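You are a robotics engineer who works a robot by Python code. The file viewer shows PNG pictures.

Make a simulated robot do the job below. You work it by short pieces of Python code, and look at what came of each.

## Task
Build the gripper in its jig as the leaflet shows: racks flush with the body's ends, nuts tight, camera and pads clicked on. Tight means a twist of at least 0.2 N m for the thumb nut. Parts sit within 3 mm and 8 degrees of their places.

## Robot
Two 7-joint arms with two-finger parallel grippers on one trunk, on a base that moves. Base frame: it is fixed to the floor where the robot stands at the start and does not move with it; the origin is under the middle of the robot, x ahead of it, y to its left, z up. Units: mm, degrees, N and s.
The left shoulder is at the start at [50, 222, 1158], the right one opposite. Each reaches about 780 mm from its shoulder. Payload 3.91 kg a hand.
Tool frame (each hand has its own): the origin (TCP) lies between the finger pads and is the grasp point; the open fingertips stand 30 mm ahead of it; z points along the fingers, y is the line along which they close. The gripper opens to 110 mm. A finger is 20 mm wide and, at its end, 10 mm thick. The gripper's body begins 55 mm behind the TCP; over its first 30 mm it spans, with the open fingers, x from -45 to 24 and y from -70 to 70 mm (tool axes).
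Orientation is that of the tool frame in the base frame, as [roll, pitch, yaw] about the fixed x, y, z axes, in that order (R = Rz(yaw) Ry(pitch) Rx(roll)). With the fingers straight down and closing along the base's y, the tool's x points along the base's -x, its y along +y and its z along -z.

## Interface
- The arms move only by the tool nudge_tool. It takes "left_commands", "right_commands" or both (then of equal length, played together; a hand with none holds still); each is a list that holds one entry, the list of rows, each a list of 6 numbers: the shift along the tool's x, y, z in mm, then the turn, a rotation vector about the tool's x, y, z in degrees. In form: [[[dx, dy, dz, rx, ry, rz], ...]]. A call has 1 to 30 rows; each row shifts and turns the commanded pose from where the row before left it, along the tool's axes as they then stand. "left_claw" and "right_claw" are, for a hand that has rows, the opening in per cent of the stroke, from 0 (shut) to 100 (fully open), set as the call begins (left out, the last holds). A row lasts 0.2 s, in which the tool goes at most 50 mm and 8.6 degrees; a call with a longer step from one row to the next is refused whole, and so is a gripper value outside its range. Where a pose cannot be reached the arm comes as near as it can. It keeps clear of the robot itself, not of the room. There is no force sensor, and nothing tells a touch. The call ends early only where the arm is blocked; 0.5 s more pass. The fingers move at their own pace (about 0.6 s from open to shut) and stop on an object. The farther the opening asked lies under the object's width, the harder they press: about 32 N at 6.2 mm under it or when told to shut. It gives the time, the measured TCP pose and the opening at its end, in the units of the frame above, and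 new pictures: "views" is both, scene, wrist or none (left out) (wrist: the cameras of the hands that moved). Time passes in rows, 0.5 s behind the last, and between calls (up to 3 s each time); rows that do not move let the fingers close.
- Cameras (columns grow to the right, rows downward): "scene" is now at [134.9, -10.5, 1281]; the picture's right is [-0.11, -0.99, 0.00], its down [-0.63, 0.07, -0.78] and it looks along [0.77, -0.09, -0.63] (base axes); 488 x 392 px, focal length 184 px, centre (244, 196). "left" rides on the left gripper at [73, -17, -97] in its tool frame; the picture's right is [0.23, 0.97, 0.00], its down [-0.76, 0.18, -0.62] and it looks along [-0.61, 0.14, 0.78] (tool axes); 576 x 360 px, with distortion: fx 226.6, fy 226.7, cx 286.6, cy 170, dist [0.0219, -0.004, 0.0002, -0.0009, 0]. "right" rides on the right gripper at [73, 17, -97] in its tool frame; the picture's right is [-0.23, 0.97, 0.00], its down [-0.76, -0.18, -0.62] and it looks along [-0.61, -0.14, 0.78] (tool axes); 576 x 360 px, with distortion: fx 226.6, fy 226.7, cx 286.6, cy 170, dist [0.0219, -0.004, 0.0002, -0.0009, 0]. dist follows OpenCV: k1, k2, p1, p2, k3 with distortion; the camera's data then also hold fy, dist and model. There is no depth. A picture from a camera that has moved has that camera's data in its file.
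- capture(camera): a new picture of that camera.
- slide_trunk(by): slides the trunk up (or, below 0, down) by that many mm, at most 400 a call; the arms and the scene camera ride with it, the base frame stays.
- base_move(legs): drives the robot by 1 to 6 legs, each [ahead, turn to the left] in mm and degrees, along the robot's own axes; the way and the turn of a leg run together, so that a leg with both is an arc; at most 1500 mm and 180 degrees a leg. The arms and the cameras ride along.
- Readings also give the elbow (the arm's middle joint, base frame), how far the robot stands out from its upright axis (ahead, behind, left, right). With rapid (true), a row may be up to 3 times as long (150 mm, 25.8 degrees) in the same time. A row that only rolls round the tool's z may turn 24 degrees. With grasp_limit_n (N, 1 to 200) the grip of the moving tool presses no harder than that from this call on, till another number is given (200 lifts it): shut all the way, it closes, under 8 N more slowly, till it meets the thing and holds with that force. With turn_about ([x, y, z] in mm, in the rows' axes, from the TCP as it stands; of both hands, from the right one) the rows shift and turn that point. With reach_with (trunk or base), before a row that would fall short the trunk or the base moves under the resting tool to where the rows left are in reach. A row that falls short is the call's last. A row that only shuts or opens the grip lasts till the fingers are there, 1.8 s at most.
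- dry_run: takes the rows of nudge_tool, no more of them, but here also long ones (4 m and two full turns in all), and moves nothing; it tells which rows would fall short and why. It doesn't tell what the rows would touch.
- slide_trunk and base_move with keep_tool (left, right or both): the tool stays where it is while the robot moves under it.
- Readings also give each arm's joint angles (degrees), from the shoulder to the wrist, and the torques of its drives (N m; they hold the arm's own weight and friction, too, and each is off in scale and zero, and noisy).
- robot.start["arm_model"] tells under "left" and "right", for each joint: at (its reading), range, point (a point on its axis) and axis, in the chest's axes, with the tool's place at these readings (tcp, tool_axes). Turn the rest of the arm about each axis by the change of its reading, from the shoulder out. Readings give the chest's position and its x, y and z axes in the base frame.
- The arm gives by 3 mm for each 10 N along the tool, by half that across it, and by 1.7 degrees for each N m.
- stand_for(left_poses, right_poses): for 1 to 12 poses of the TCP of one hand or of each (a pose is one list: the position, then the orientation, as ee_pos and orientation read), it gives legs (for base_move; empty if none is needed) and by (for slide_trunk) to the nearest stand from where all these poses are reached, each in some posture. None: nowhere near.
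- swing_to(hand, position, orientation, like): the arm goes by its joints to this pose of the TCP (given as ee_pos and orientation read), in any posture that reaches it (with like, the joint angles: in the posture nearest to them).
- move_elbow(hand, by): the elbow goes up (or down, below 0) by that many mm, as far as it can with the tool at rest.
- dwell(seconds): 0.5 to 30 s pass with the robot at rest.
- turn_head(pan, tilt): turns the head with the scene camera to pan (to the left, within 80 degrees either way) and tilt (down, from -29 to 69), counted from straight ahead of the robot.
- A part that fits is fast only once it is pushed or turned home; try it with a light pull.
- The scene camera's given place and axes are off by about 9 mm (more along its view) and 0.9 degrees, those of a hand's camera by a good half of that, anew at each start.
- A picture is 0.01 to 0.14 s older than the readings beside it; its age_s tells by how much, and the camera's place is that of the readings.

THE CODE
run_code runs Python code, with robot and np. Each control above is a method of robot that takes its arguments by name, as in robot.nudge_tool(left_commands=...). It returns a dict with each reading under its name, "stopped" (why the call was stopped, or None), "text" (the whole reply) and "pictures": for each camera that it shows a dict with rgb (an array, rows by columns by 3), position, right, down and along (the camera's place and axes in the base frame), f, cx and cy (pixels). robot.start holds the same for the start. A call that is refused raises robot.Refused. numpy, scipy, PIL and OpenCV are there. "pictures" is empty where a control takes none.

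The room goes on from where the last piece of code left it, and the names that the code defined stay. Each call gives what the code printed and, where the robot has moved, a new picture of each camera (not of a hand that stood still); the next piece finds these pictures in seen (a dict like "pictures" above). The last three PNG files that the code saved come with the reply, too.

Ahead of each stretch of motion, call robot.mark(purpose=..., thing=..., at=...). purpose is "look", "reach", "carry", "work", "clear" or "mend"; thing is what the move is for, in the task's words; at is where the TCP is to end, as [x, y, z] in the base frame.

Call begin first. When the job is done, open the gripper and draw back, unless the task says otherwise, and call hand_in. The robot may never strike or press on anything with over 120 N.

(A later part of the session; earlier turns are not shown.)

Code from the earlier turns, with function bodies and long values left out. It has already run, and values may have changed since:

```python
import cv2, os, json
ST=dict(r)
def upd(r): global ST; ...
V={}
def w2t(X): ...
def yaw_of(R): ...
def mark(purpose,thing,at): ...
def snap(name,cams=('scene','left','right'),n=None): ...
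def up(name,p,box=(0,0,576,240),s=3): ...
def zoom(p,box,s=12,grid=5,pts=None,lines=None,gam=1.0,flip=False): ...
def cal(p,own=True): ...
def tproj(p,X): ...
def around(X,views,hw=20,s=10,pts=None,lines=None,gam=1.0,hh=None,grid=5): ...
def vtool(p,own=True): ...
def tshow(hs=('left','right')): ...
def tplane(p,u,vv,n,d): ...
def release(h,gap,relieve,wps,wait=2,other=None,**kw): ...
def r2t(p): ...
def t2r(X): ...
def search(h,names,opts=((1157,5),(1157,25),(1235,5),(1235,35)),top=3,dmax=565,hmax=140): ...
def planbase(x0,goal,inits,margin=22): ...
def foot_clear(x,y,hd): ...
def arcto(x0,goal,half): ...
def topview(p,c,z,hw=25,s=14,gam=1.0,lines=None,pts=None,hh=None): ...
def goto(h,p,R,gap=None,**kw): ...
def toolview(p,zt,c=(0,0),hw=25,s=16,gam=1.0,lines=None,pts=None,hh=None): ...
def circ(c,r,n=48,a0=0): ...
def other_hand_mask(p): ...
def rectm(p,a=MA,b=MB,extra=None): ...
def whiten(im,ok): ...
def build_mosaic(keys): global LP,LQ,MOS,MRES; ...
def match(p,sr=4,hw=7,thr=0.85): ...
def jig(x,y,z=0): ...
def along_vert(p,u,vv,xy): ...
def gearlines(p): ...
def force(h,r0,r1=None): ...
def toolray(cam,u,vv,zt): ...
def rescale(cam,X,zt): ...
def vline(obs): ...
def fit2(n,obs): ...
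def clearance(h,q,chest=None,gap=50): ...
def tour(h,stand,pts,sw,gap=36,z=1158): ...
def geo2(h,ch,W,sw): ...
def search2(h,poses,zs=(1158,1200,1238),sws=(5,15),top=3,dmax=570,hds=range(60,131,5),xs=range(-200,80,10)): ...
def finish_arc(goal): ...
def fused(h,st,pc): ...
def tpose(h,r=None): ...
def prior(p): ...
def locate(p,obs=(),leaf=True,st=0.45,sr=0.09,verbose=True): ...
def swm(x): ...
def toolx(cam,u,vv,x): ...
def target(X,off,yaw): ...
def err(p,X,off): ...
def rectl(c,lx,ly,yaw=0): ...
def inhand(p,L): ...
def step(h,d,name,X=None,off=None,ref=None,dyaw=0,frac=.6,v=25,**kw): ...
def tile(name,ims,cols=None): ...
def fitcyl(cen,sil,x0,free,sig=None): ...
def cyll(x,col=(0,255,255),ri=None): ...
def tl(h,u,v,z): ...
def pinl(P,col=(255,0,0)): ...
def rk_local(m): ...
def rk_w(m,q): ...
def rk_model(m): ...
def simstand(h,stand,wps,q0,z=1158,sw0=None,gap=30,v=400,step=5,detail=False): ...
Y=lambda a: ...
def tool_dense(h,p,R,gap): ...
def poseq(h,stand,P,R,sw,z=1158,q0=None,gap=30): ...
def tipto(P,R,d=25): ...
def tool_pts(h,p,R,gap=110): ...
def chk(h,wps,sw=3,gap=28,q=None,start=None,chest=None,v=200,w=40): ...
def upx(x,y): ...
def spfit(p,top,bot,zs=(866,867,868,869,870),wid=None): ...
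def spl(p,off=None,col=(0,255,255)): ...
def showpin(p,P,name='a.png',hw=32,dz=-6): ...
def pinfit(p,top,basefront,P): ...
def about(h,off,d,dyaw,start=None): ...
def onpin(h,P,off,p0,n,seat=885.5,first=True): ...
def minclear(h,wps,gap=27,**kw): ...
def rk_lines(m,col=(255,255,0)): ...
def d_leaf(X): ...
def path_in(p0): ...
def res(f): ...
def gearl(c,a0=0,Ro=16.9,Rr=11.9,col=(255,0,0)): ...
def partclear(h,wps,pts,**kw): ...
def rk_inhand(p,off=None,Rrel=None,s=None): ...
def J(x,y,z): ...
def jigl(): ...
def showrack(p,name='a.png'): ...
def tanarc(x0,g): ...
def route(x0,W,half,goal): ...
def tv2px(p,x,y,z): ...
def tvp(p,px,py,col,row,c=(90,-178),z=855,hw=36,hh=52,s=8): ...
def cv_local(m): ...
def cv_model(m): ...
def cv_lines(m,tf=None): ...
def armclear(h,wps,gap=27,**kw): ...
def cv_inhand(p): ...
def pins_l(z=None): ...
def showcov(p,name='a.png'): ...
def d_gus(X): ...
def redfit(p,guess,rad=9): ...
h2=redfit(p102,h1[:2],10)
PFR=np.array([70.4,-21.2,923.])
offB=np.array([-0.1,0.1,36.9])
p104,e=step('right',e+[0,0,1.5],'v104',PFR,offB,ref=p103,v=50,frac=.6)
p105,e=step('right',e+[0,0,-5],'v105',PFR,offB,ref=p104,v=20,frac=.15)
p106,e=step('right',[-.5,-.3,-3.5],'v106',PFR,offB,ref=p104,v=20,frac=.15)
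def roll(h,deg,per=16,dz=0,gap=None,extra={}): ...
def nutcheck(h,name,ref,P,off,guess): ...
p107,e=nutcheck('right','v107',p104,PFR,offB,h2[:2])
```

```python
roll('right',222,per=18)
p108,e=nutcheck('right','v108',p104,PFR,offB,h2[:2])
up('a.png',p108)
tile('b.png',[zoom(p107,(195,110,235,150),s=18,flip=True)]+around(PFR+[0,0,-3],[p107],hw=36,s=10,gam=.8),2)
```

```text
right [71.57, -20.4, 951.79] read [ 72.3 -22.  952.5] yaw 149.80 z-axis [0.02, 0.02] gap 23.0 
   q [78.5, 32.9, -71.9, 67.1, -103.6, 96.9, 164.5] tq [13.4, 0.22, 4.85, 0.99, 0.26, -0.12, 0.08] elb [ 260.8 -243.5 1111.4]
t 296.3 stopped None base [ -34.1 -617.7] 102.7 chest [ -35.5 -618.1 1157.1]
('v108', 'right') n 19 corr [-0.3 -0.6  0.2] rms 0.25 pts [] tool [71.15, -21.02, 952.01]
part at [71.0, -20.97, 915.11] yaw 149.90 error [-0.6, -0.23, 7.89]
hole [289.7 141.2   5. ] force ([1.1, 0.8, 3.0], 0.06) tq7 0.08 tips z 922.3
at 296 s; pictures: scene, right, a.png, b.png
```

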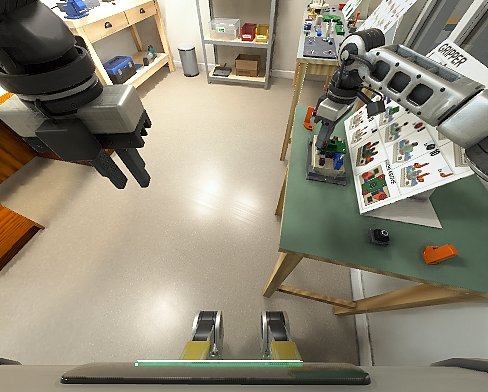

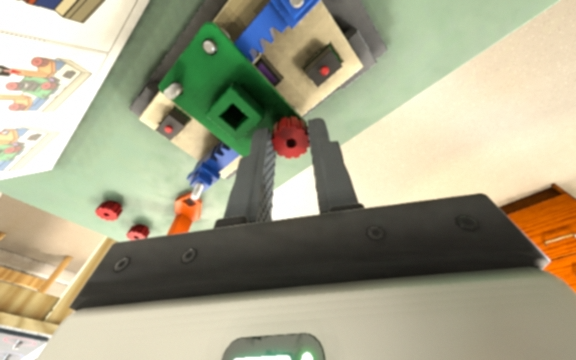

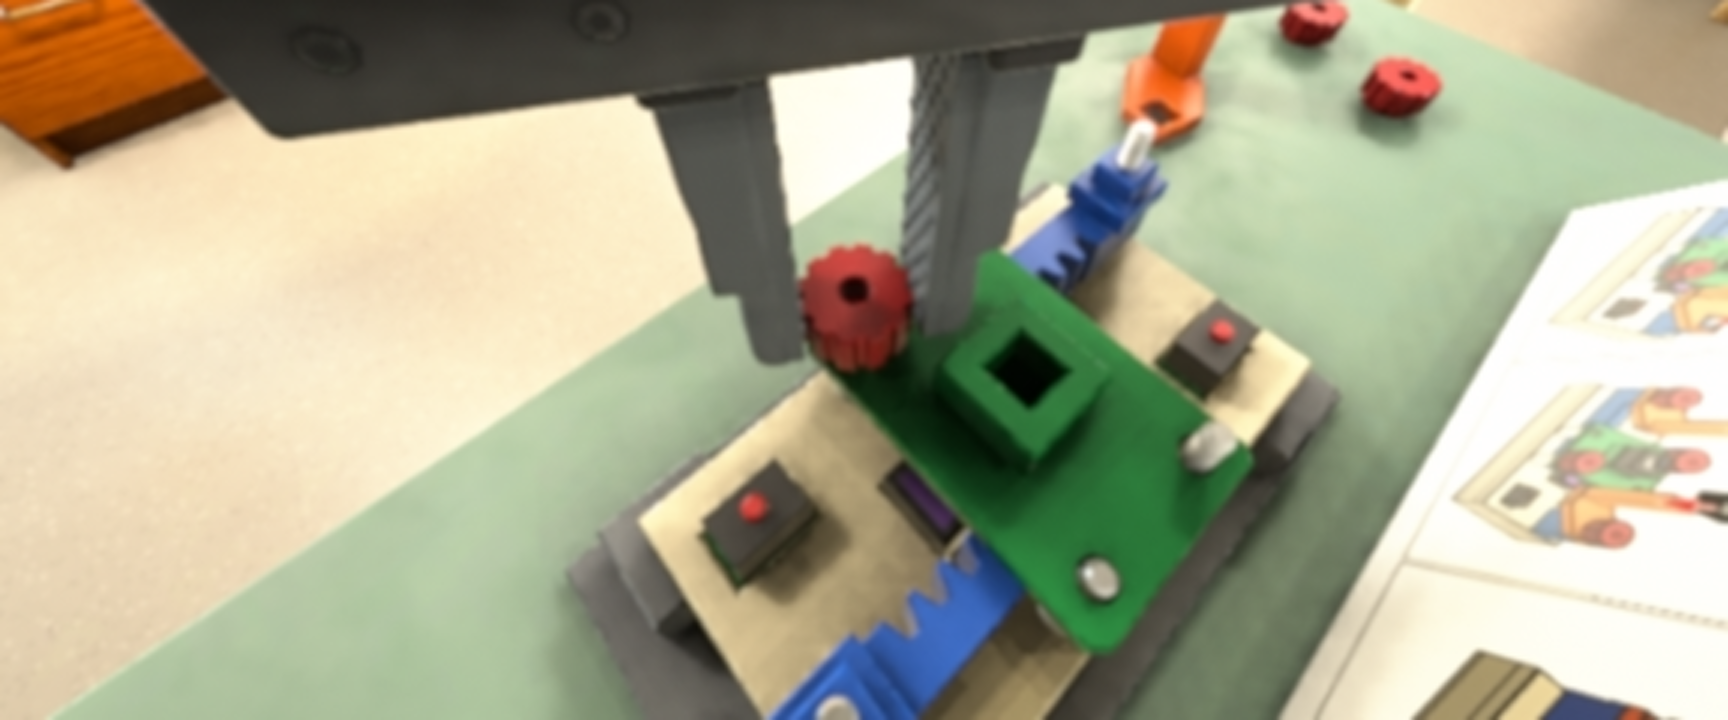

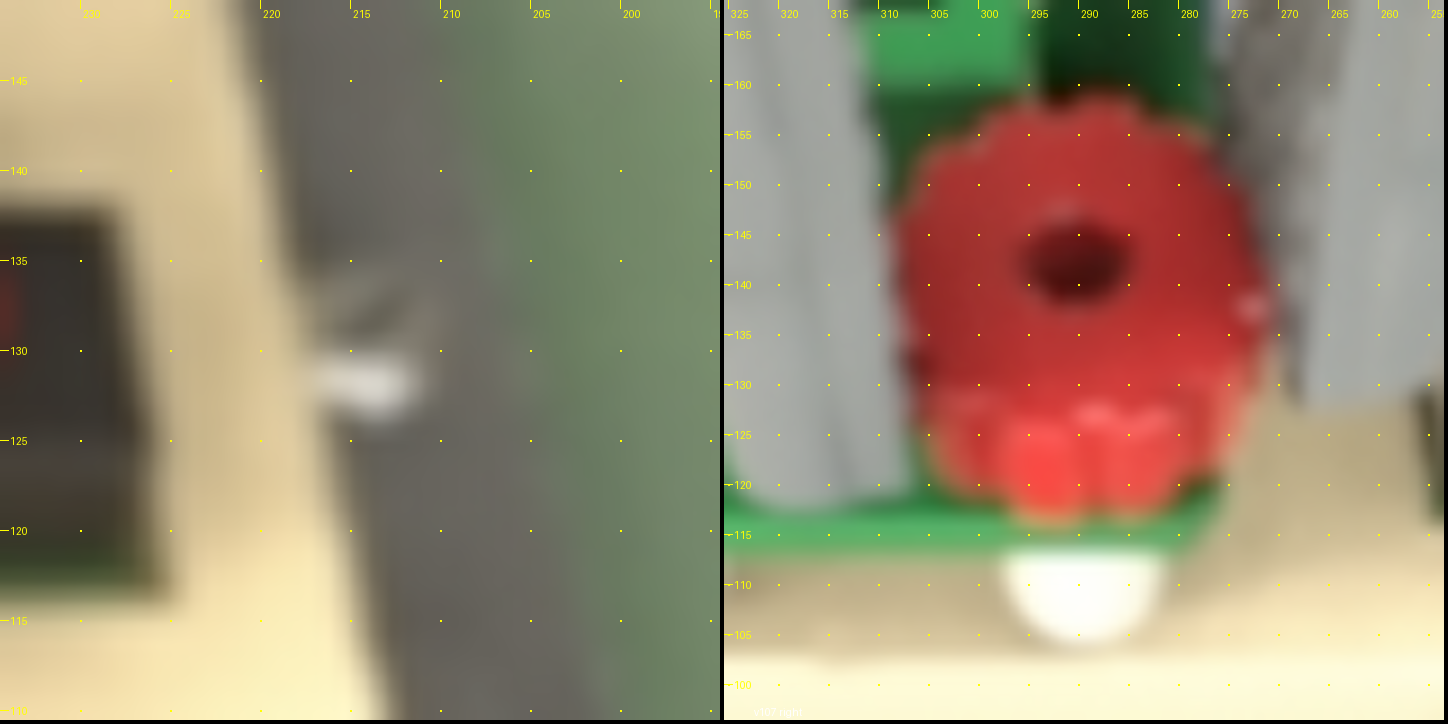

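```python
print(clearance('right',ST['right_joint angles'],None,24))
def windback(h,deg,lift,gap=32,dxy=(0,0)):
    p,R=tpose(h); d=R.T@np.array([dxy[0],dxy[1],lift]); n=int(np.ceil(deg/23.9))
    rows=[[float(x) for x in d*.6]+[0.,0.,0.],[float(x) for x in d*.4]+[0.,0.,0.]]+[[0.,0.,0.,0.,0.,-deg/n]]*n
    r=upd(robot.nudge_tool(**{h+'_commands':[rows],h+'_claw':gap/1.1}))
    if r['stopped']: print('STOPPED',r['text'])
    tshow((h,))
def stroke(h,deg,per=20,lim=None):
    n=int(np.ceil(deg/per)); rows=[[0.]*6]+[[0.,0.,0.,0.,0.,deg/n]]*n
    a={h+'_commands':[rows],h+'_claw':0.}
    if lim: a['grasp_limit_n']=lim
    r=upd(robot.nudge_tool(**a))
    if r['stopped']: print('STOPPED',r['text'])
    tshow((h,))
windback('right',322,2.5)
p109=snap('v109',('right',))['right']; locate(p109); print(force('right',p104['st']),clearance('right',ST['right_joint angles'],None,24))
hh=redfit(p109,h2[:2],10); print(hh, tplane(p109,*hh[:2],[0,1,0],-21.0))
tile('b.png',around(PFR+[0,0,0],[p109],hw=42,s=11,gam=.8),1)
```

```text
(np.float64(18.93323403435363), np.float64(115.36133701286269), np.float64(262.3479053944864))
right [71.16, -20.74, 952.76] read [ 71.5 -22.4 953.2] yaw 112.18 z-axis [-0.0, 0.02] gap 32.1 
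   q [84.6, 34.1, -83.0, 67.4, -95.8, 91.8, -156.7] tq [15.76, 0.65, 5.67, 0.48, 0.02, -0.02, 0.0] elb [ 261.3 -236.8 1133.7]
t 300.0 stopped None base [ -34.1 -617.7] 102.7 chest [ -35.6 -617.9 1157.1]
('v109', 'right') n 78 corr [-0.6 -0.8  0.5] rms 0.10 pts [] tool [70.46, -21.45, 953.37]
([-0.4, 0.1, -0.9], -0.02) (np.float64(24.98489956404802), np.float64(109.49736447391763), np.float64(257.9071032216128))
(np.float64(289.7891968281385), np.float64(142.06732354557587), np.float64(4.765840766233395)) [ 70.9 -21.  929.7]
at 300 s; pictures: scene, right, b.png
```

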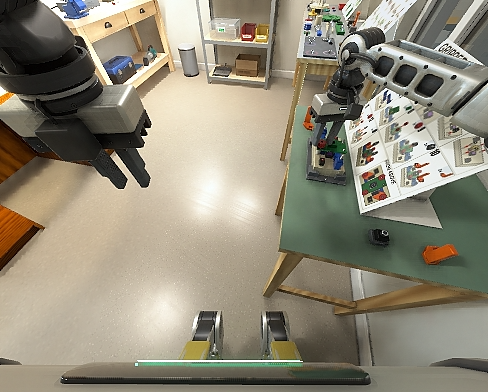

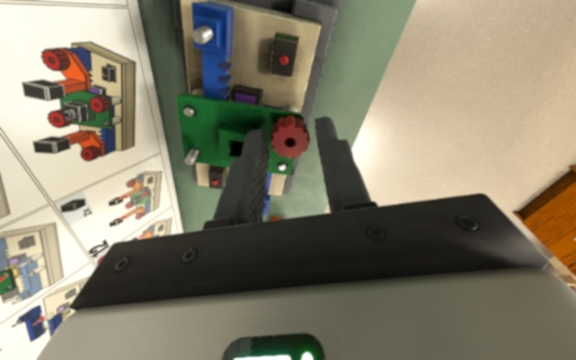

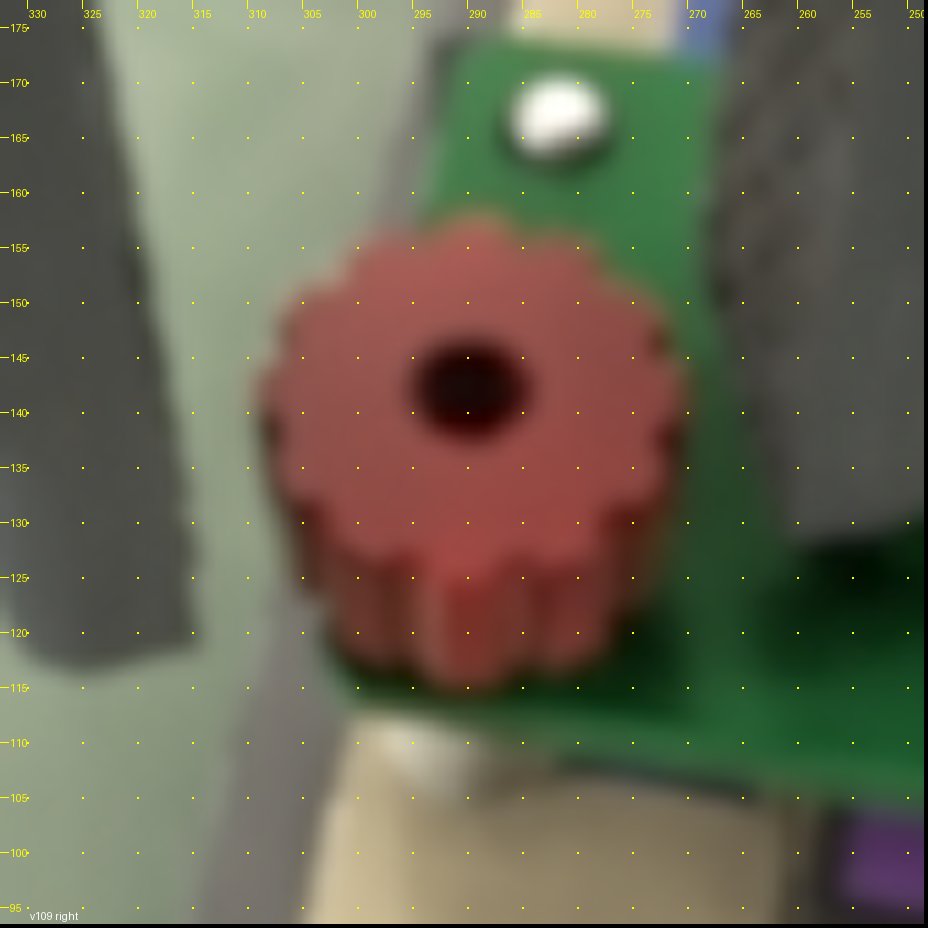

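```python
stroke('right',320,per=20,lim=15)
p110,e=nutcheck('right','v110',p109,PFR,offB,h2[:2])
tile('b.png',around(PFR+[0,0,0],[p108,p110],hw=42,s=10,gam=.8),2)
```

```text
right [71.42, -20.3, 952.34] read [ 71.4 -22.  952.7] yaw 151.81 z-axis [0.01, -0.04] gap 23.8 
   q [79.9, 33.1, -73.6, 67.1, -102.1, 96.5, 162.8] tq [17.85, 0.99, 6.62, 1.38, 0.09, 0.04, 0.0] elb [ 260.5 -241.  1112.8]
t 305.1 stopped None base [ -34.1 -617.7] 102.7 chest [ -34.2 -617.9 1154.3]
('v110', 'right') n 14 corr [-0.5 -0.6  0.2] rms 0.26 pts [] tool [70.79, -20.8, 952.65]
part at [70.63, -20.81, 915.75] yaw 151.81 error [-0.23, -0.39, 7.25]
hole [289.9 140.    5. ] force ([0.1, 0.6, -4.2], -0.01) tq7 0.0 tips z 923.0
at 305 s; pictures: scene, right, b.png
```

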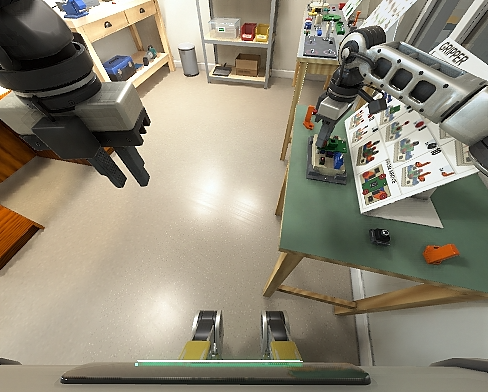

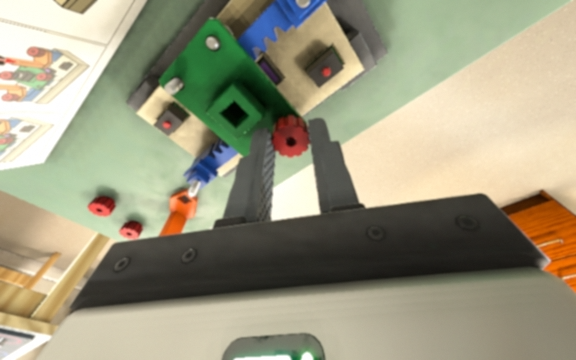

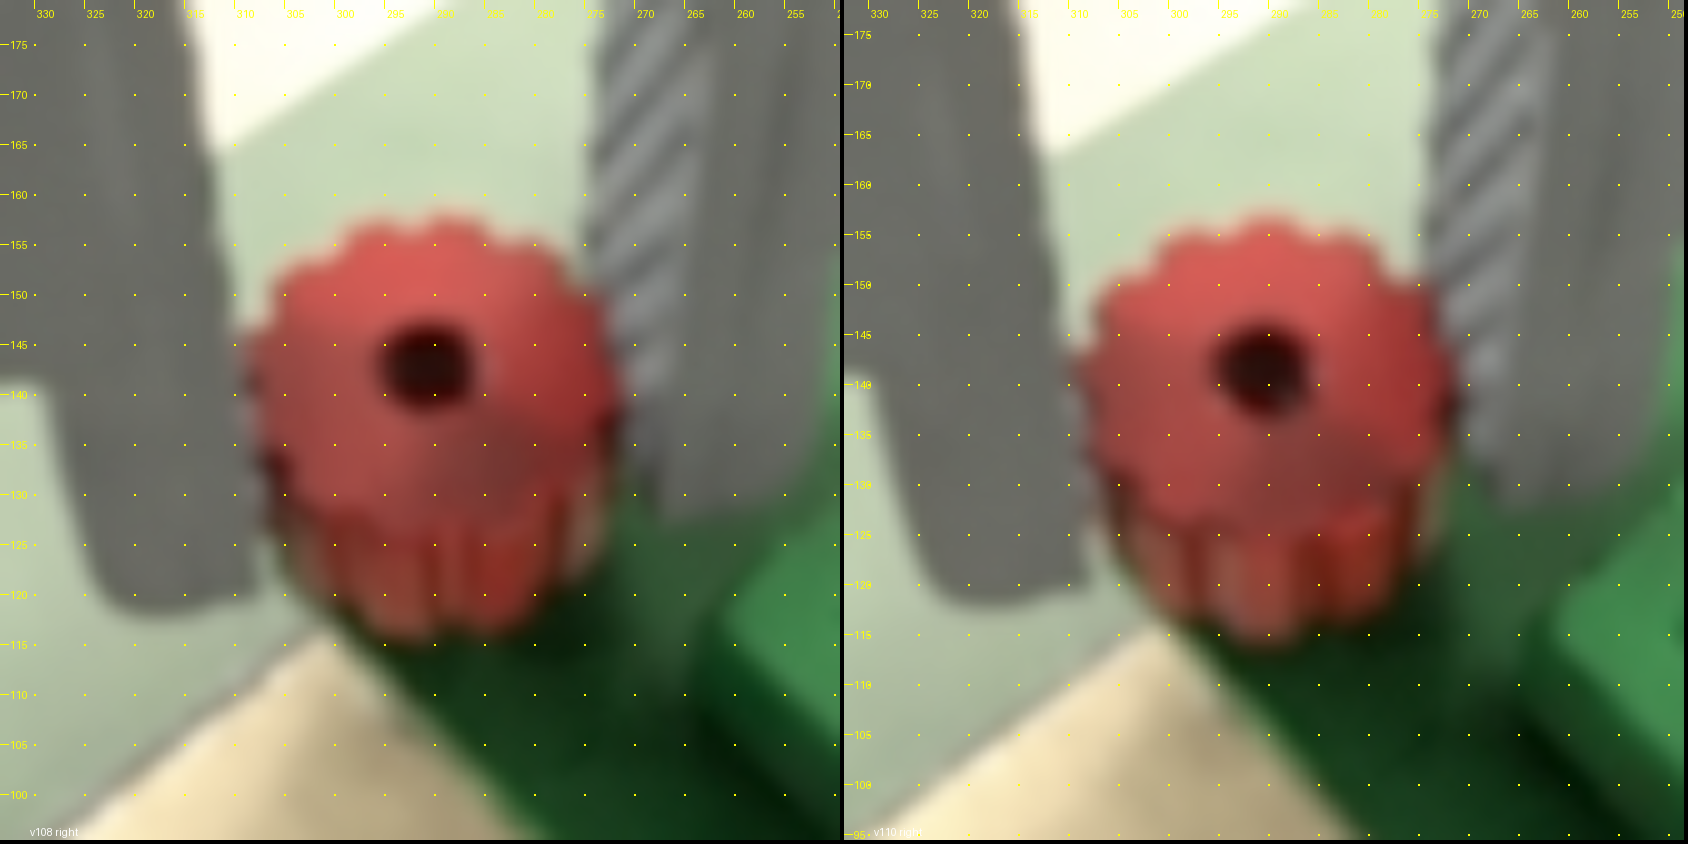

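```python
def nuttop(p,P,guess):
    hh=redfit(p,guess,8); tp,tR=vtool(p); o=w2t(cal(p)['position']); n=np.r_[(o-P)[:2],0]; n/=np.linalg.norm(n); X=tplane(p,*hh[:2],n,n@P); return np.round(X,2)
def cycle(h,n,P,deg=320,lift=0,lim=None,guess=(290,141.5)):
    windback(h,deg,lift); a=snap('v%d'%n,(h,))[h]; locate(a); print('nut top',nuttop(a,P,guess),'tips %.1f'%(vtool(a)[0][2]-29.7))
    stroke(h,deg,per=20,lim=lim); b=snap('v%d'%(n+1),(h,))[h]; locate(b); print('nut top',nuttop(b,P,guess),'tips %.1f'%(vtool(b)[0][2]-29.7),'force',force(h,a['st']),'tq7',ST[h+'_joint torques'][6])
    return a,b
PFR=np.array([70.8,-21.0,923.])
a,b=cycle('right',111,PFR,lift=-.3)
tile('b.png',around(PFR+[0,0,0],[a,b],hw=42,s=10,gam=.8),2)
```

```text
right [71.55, -22.13, 953.05] read [ 70.7 -23.6 953.6] yaw 112.19 z-axis [-0.07, 0.01] gap 31.8 
   q [85.1, 34.3, -83.2, 67.6, -95.3, 92.0, -156.6] tq [15.52, -0.42, 5.66, 0.31, 0.04, -0.06, -0.03] elb [ 262.9 -238.3 1135.3]
t 309.0 stopped None base [ -34.1 -617.7] 102.7 chest [ -34.2 -618.2 1154.3]
('v111', 'right') n 78 corr [-0.8 -0.2  0.8] rms 0.10 pts [] tool [70.67, -22.21, 953.92]
nut top [ 70.7 -21.  928.8] tips 924.2
right [71.76, -20.53, 952.21] read [ 70.8 -21.8 952.8] yaw 151.73 z-axis [0.17, -0.23] gap 23.7 
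   q [80.3, 33.2, -74.3, 67.0, -101.5, 96.4, 162.8] tq [16.34, 0.29, 6.35, 1.06, -0.13, -0.04, 0.03] elb [ 258.7 -238.  1116.4]
t 313.3 stopped None base [ -34.1 -617.7] 102.7 chest [ -34.2 -618.  1153.8]
('v112', 'right') n 18 corr [-0.2 -0.3  0.4] rms 0.21 pts [] tool [71.47, -20.87, 952.7]
nut top [ 71.1 -20.6 927.2] tips 923.0 force ([-0.4, -0.2, -2.2], 0.05) tq7 0.03
at 313 s; pictures: scene, b.png
```

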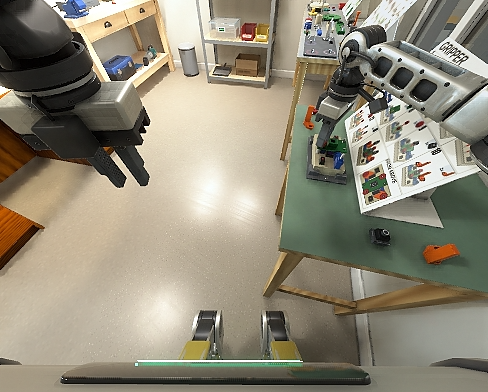

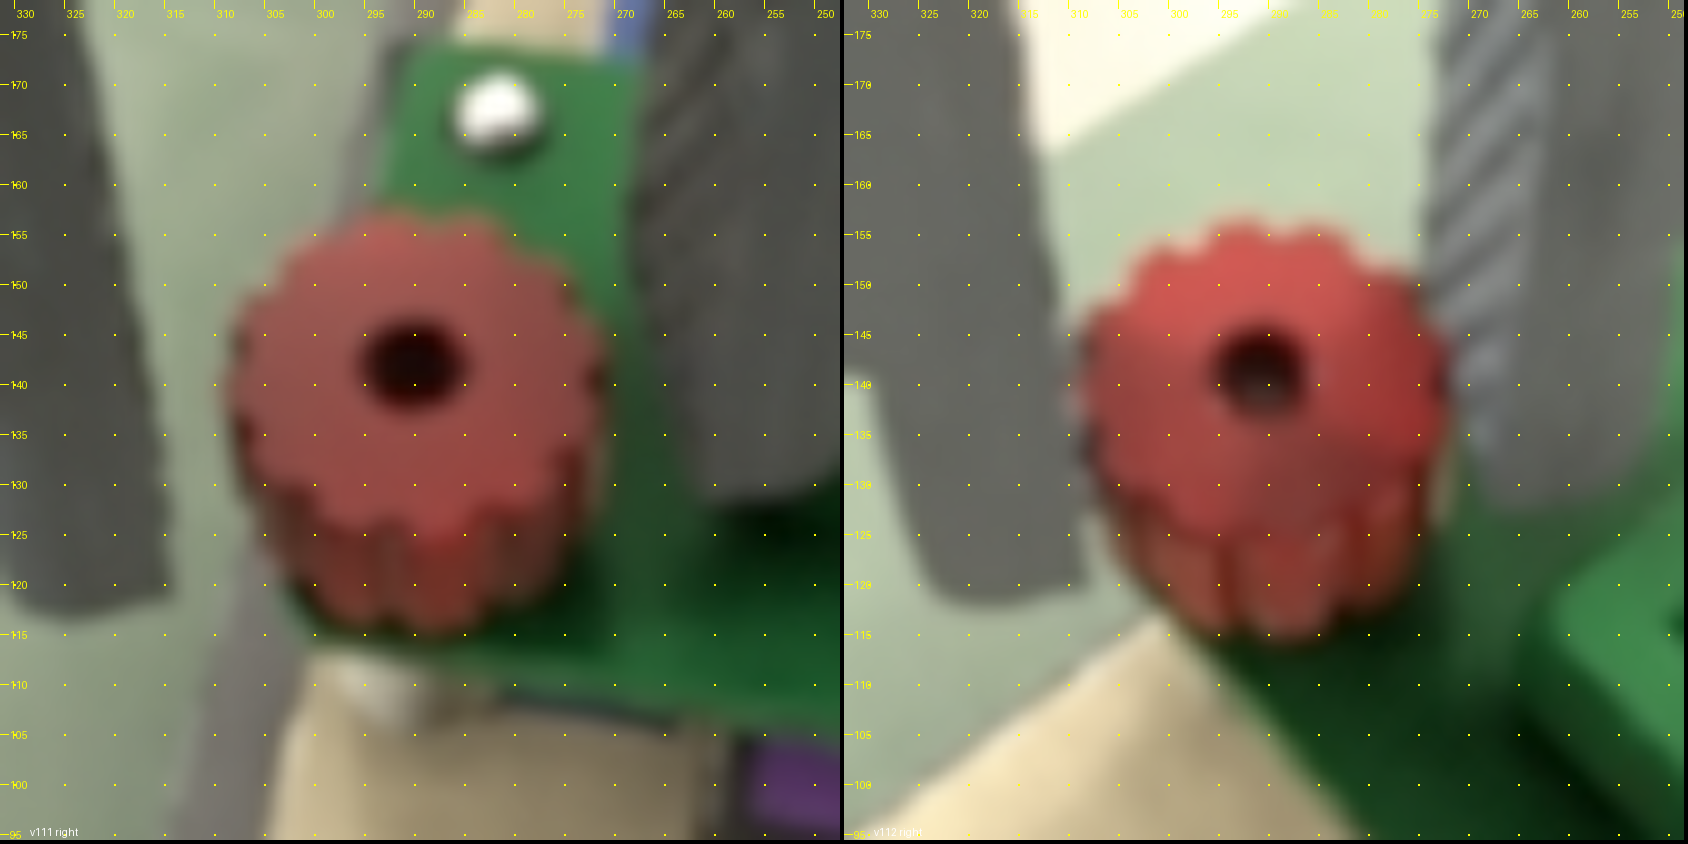

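```python
a,b=cycle('right',113,PFR,lift=-.6)
tile('b.png',around(PFR+[0,0,0],[a,b],hw=42,s=10,gam=.8),2)
```

```text
right [71.91, -20.97, 951.61] read [ 72.5 -21.6 951.4] yaw 111.96 z-axis [-0.01, -0.07] gap 32.0 
   q [85.1, 34.1, -83.4, 67.1, -95.1, 91.9, -156.8] tq [14.82, -0.02, 5.39, 0.28, -0.04, -0.09, 0.04] elb [ 259.  -235.5 1131.2]
t 317.7 stopped None base [ -34.1 -617.7] 102.7 chest [ -34.2 -618.2 1153.8]
('v113', 'right') n 74 corr [-0.6 -0.4  0.7] rms 0.10 pts [] tool [71.22, -21.28, 952.42]
nut top [ 70.5 -21.1 928.2] tips 922.7
right [71.28, -21.7, 951.45] read [ 72.1 -21.8 952. ] yaw 151.81 z-axis [-0.26, -0.02] gap 24.0 
   q [78.8, 33.2, -72.7, 67.4, -102.8, 96.4, 162.8] tq [16.28, 0.85, 6.21, 1.4, 0.05, -0.12, 0.04] elb [ 257.8 -239.3 1113. ]
t 322.0 stopped None base [ -34.1 -617.7] 102.7 chest [ -35.6 -619.5 1157.9]
('v114', 'right') n 14 corr [ 0.1 -0.1  0.2] rms 0.19 pts [] tool [71.41, -21.71, 951.68]
nut top [ 70.6 -21.3 927. ] tips 922.0 force ([0.4, 0.4, -3.2], -0.01) tq7 0.04
at 322 s; pictures: scene, b.png
```

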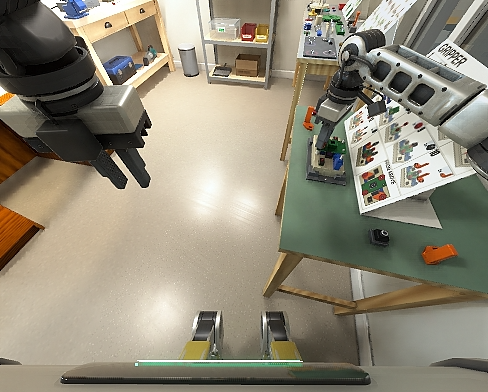

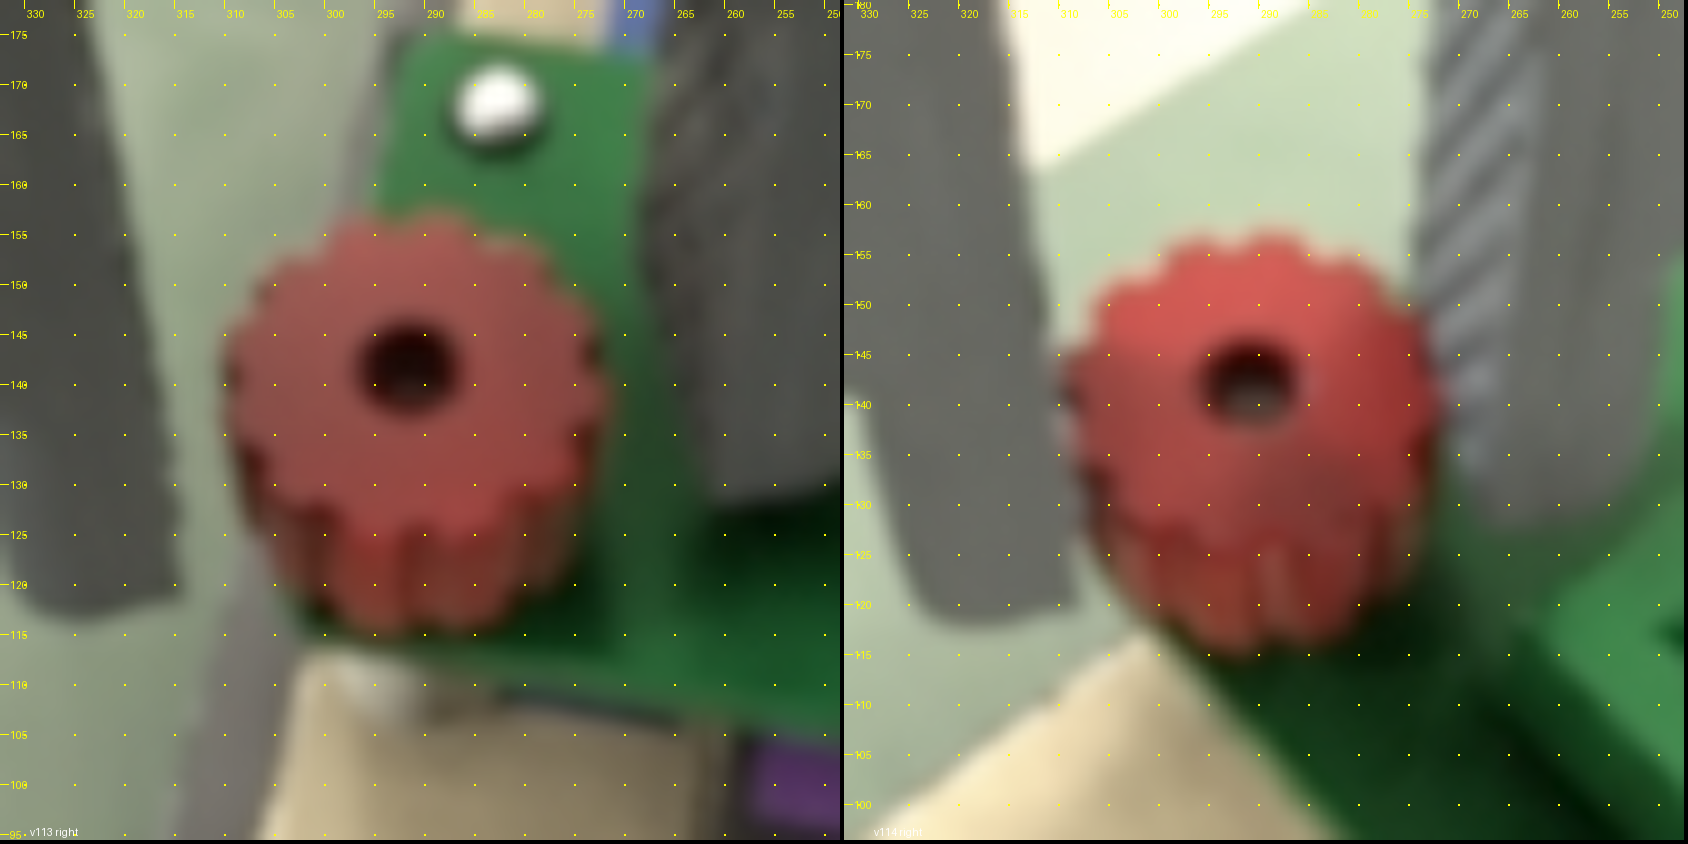

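```python
a,b=cycle('right',115,PFR,lift=.4)
tile('b.png',around(PFR+[0,0,0],[a,b],hw=42,s=10,gam=.8),2)
```

```text
right [70.66, -20.96, 951.52] read [ 70.4 -21.6 951.1] yaw 112.21 z-axis [-0.27, -0.02] gap 31.7 
   q [84.5, 34.1, -83.2, 67.1, -95.5, 91.5, -157.1] tq [15.97, 0.25, 5.73, 0.28, 0.1, 0.05, -0.03] elb [ 260.  -238.9 1135.4]
t 325.9 stopped None base [ -34.1 -617.7] 102.7 chest [ -35.7 -619.6 1157.9]
('v115', 'right') n 76 corr [-0.  -0.3  0.6] rms 0.10 pts [] tool [70.58, -21.27, 952.15]
nut top [ 70.3 -21.1 926.7] tips 922.4
right [71.01, -20.74, 951.74] read [ 70.6 -21.6 951.4] yaw 152.02 z-axis [0.06, 0.0] gap 24.1 
   q [80.1, 33.2, -74.2, 67.1, -101.7, 96.2, 162.7] tq [15.14, -0.1, 5.23, 1.0, 0.55, 0.26, 0.13] elb [ 260.9 -239.8 1115.2]
t 330.2 stopped None base [ -34.1 -617.7] 102.7 chest [ -35.1 -619.  1154.1]
('v116', 'right') n 14 corr [ 0.1 -0.2  0.5] rms 0.19 pts [] tool [71.1, -20.88, 952.3]
nut top [ 71.  -20.7 926.4] tips 922.6 force ([1.0, 2.6, 1.0], 0.16) tq7 0.13
at 330 s; pictures: scene, b.png
```

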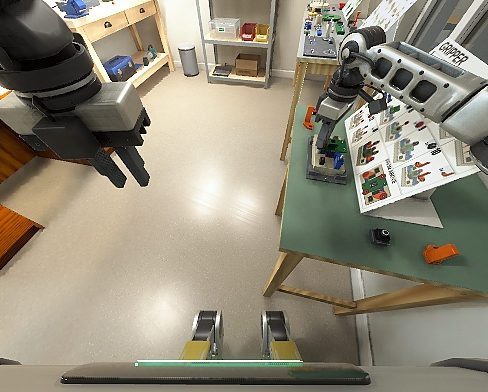

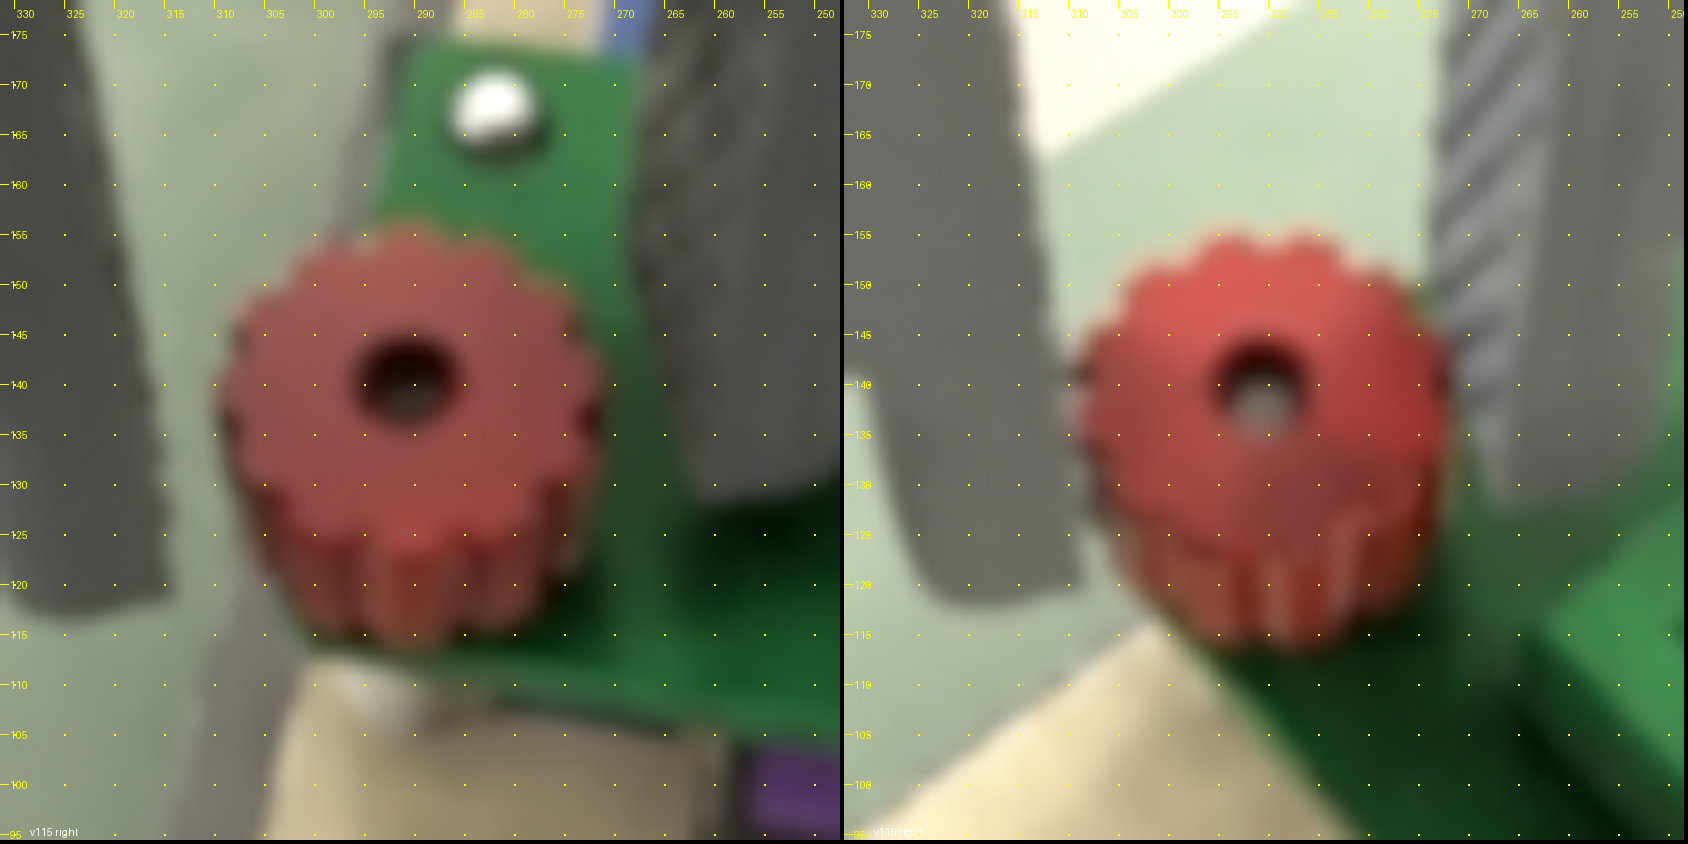

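```python
def rewind_deep(h,deg,dz,pure=48,gap=32):
    n1=int(np.ceil(pure/23.9)); n2=int(np.ceil((deg-pure)/8.5))
    rows=[[0.]*6]*2+[[0.,0.,0.,0.,0.,-pure/n1]]*n1+[[0.,0.,dz/n2,0.,0.,-(deg-pure)/n2]]*n2
    r=upd(robot.nudge_tool(**{h+'_commands':[rows],h+'_claw':gap/1.1}))
    if r['stopped']: print('STOPPED',r['text'])
    tshow((h,))
rewind_deep('right',82,4.5)
a=snap('v117',('right',))['right']; locate(a); print('nut top',nuttop(a,PFR,(290,145)),'tips %.1f'%(vtool(a)[0][2]-29.7),force('right',p109['st']))
stroke('right',12,per=6,lim=32)
b=snap('v118',('right',))['right']; locate(b); print('force',force('right',a['st']),'tq7',ST['right_joint torques'][6])
tile('b.png',around(PFR+[0,0,0],[a,b],hw=42,s=10,gam=.8),2)
```

```text
right [71.06, -20.5, 949.14] read [ 71.4 -21.2 950.2] yaw -125.81 z-axis [0.19, 0.09] gap 32.3 
   q [81.6, 33.5, -77.6, 66.9, -99.5, 94.3, 80.6] tq [15.5, 0.63, 5.44, 0.75, -0.04, -0.07, 0.08] elb [ 259.7 -240.  1116.9]
t 332.7 stopped None base [ -34.1 -617.7] 102.7 chest [ -35.1 -619.2 1154.1]
('v117', 'right') n 23 corr [ 0.2 -0.2 -0.3] rms 0.17 pts [] tool [71.35, -20.67, 948.74]
nut top [ 70.6 -20.8 927.5] tips 919.0 ([0.2, -0.2, 0.7], 0.07)
right [70.68, -20.93, 949.03] read [ 71.  -21.6 950.1] yaw -137.53 z-axis [-0.01, 0.21] gap 23.3 
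   q [81.3, 33.5, -77.1, 67.2, -99.9, 94.5, 92.5] tq [14.68, 0.52, 5.79, 0.34, -0.07, 0.19, 0.33] elb [ 260.3 -238.4 1119. ]
t 333.9 stopped None base [ -34.1 -617.7] 102.7 chest [ -35.1 -619.1 1154.1]
('v118', 'right') n 4 corr [0.1 0.1 0. ] rms 0.31 pts [] tool [70.88, -20.83, 949.04]
force ([-0.7, 1.0, -0.1], 0.25) tq7 0.33
at 334 s; pictures: scene, right, b.png
```

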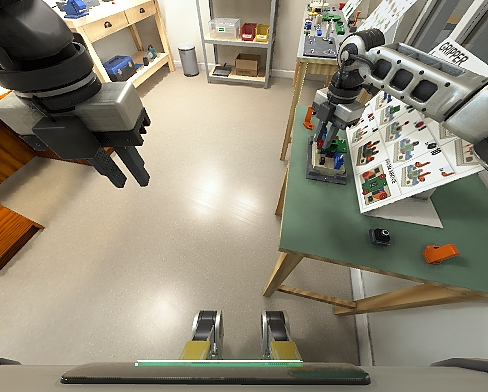

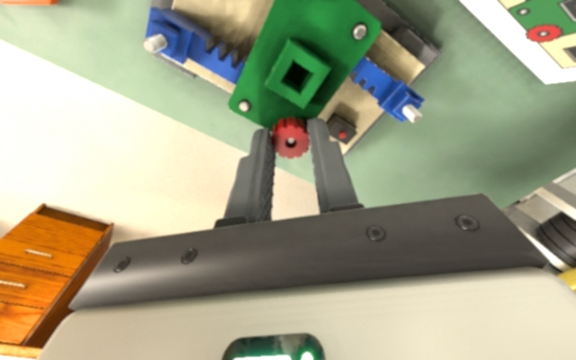

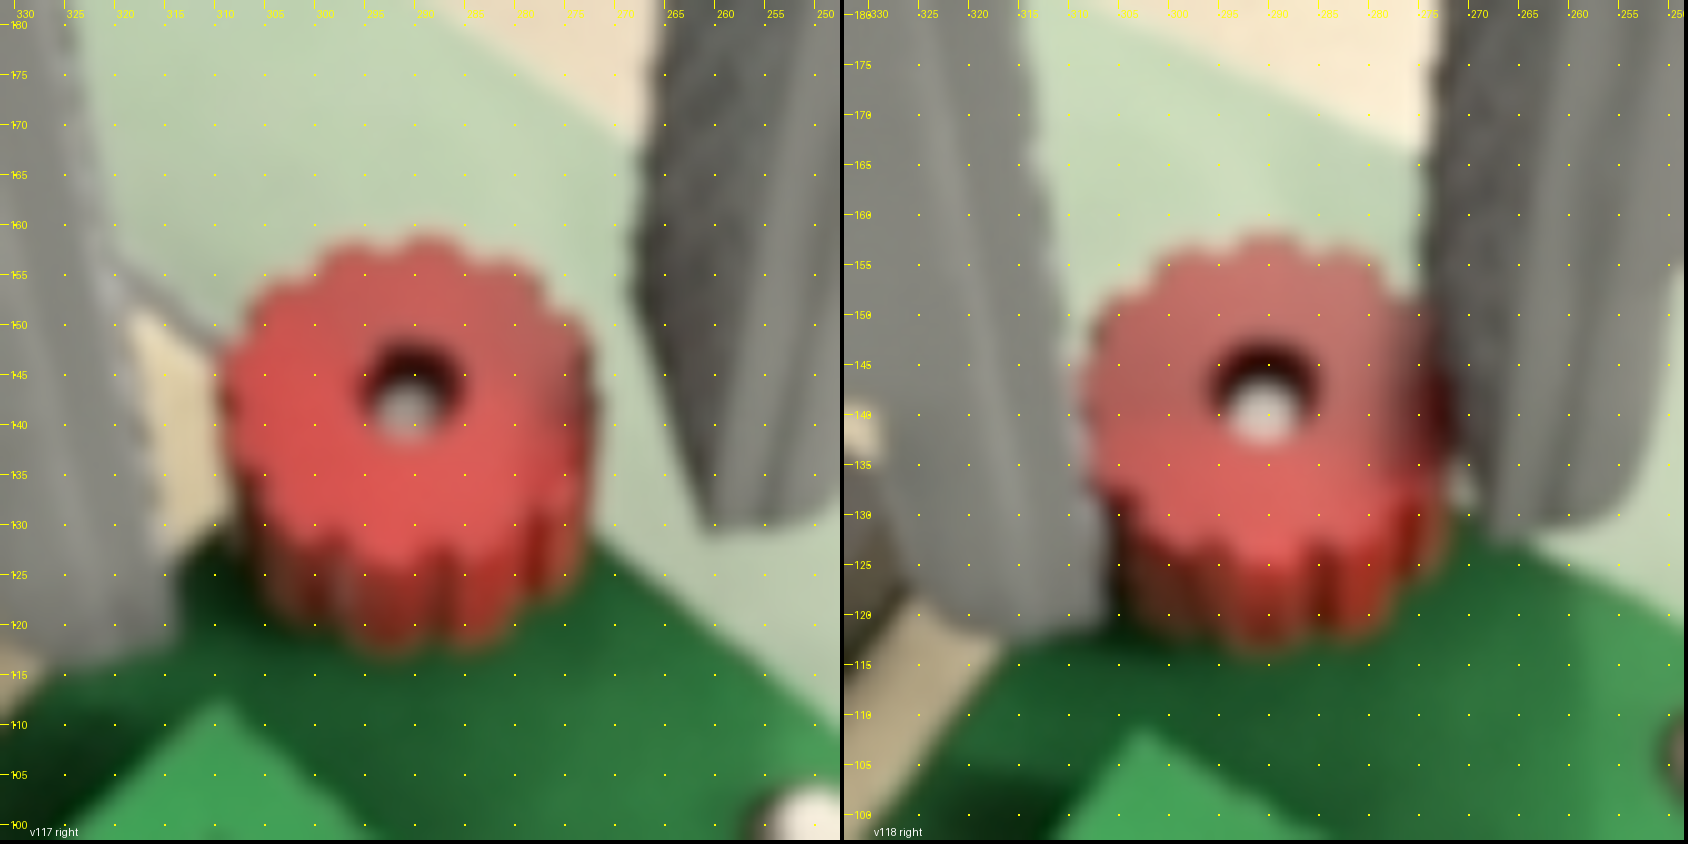

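```python
def lobephase(p,P,ztop=926.,N=12,arc=55):
    o=w2t(cal(p)['position']); a0=np.degrees(np.arctan2(*(P[:2]-o[:2])[::-1])); A=np.radians(a0+np.arange(-arc,arc+.1,1.5)); rs=np.arange(9,15,.1)
    im=p['rgb'].astype(np.float32); red=im[...,0]-im[...,1]; R_=[]
    for a in A:
        uv=tproj(p,np.c_[P[0]+rs*np.cos(a),P[1]+rs*np.sin(a),np.full(len(rs),ztop)]).astype(np.float32); s=cv2.remap(red,uv[None,:,0],uv[None,:,1],cv2.INTER_CUBIC)[0]
        th=(s[:5].mean()+s[-5:].mean())/2; R_.append(rs[0]+.1*(s>th).sum())
    R_=np.array(R_); d=A-A.mean(); M=np.c_[np.ones(len(A)),np.cos(d),np.sin(d),np.cos(N*A),np.sin(N*A)]; c=np.linalg.lstsq(M,R_,rcond=None)[0]
    return round(np.degrees(np.arctan2(c[4],c[3]))/N%(360/N),1),'amp %.2f'%np.hypot(c[3],c[4]),'R %.2f'%R_.mean(),'res %.2f'%(R_-M@c).std()
for n in (109,110,111,112,113,114,115,116,117,118):
    p=V['v%d'%n]['right']; print(n,'yaw %.1f'%yaw_of(vtool(p)[1]),[lobephase(p,PFR,{109:929.7,110:928.8,111:928.8,112:927.9,113:927.9,114:927,115:927}.get(n,926.3),N) for N in (12,14)])
```

```text
109 yaw 112.1 [(np.float64(8.7), 'amp 0.46', 'R 11.78', 'res 0.11'), (np.float64(22.0), 'amp 0.19', 'R 11.78', 'res 0.31')]
110 yaw 151.8 [(np.float64(17.3), 'amp 0.40', 'R 11.61', 'res 0.07'), (np.float64(9.8), 'amp 0.19', 'R 11.61', 'res 0.26')]
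111 yaw 112.1 [(np.float64(19.1), 'amp 0.36', 'R 11.89', 'res 0.13'), (np.float64(3.5), 'amp 0.13', 'R 11.89', 'res 0.27')]
112 yaw 151.8 [(np.float64(27.1), 'amp 0.34', 'R 11.44', 'res 0.10'), (np.float64(18.5), 'amp 0.10', 'R 11.44', 'res 0.25')]
113 yaw 112.1 [(np.float64(0.8), 'amp 0.40', 'R 11.96', 'res 0.08'), (np.float64(15.6), 'amp 0.18', 'R 11.96', 'res 0.26')]
114 yaw 151.8 [(np.float64(12.8), 'amp 0.39', 'R 11.61', 'res 0.07'), (np.float64(5.6), 'amp 0.20', 'R 11.61', 'res 0.26')]
115 yaw 112.2 [(np.float64(13.4), 'amp 0.42', 'R 11.52', 'res 0.13'), (np.float64(0.5), 'amp 0.21', 'R 11.52', 'res 0.28')]
116 yaw 152.0 [(np.float64(2.9), 'amp 0.41', 'R 11.61', 'res 0.07'), (np.float64(23.0), 'amp 0.21', 'R 11.61', 'res 0.25')]
117 yaw -125.8 [(np.float64(4.6), 'amp 0.40', 'R 11.63', 'res 0.04'), (np.float64(10.0), 'amp 0.20', 'R 11.63', 'res 0.25')]
118 yaw -137.5 [(np.float64(27.8), 'amp 0.40', 'R 11.55', 'res 0.14'), (np.float64(2.1), 'amp 0.14', 'R 11.55', 'res 0.29')]
at 334 s; pictures: none, as the robot has not moved
```

```python
roll('right',10,per=5)
b=snap('v119',('right',))['right']; locate(b); print('force',force('right',a['st']),'tq7',ST['right_joint torques'][6],lobephase(b,PFR,926.3))
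tile('b.png',around(PFR+[0,0,0],[V['v118']['right'],b],hw=42,s=10,gam=.8),2)
```

```text
right [70.43, -20.78, 948.39] read [ 71.  -21.3 949. ] yaw -147.52 z-axis [0.19, 0.17] gap 23.4 
   q [81.0, 33.4, -76.7, 67.2, -100.4, 94.7, 102.5] tq [13.6, 1.05, 4.8, 0.72, -0.07, -0.01, 0.36] elb [ 258.6 -238.5 1120. ]
t 334.6 stopped None base [ -34.1 -617.7] 102.7 chest [ -35.2 -619.3 1154.2]
('v119', 'right') no landmarks; tool [70.44, -20.76, 948.38]
force ([-0.1, 0.3, 3.0], 0.28) tq7 0.36 (np.float64(22.8), 'amp 0.34', 'R 11.32', 'res 0.13')
at 335 s; pictures: scene, right, b.png
```

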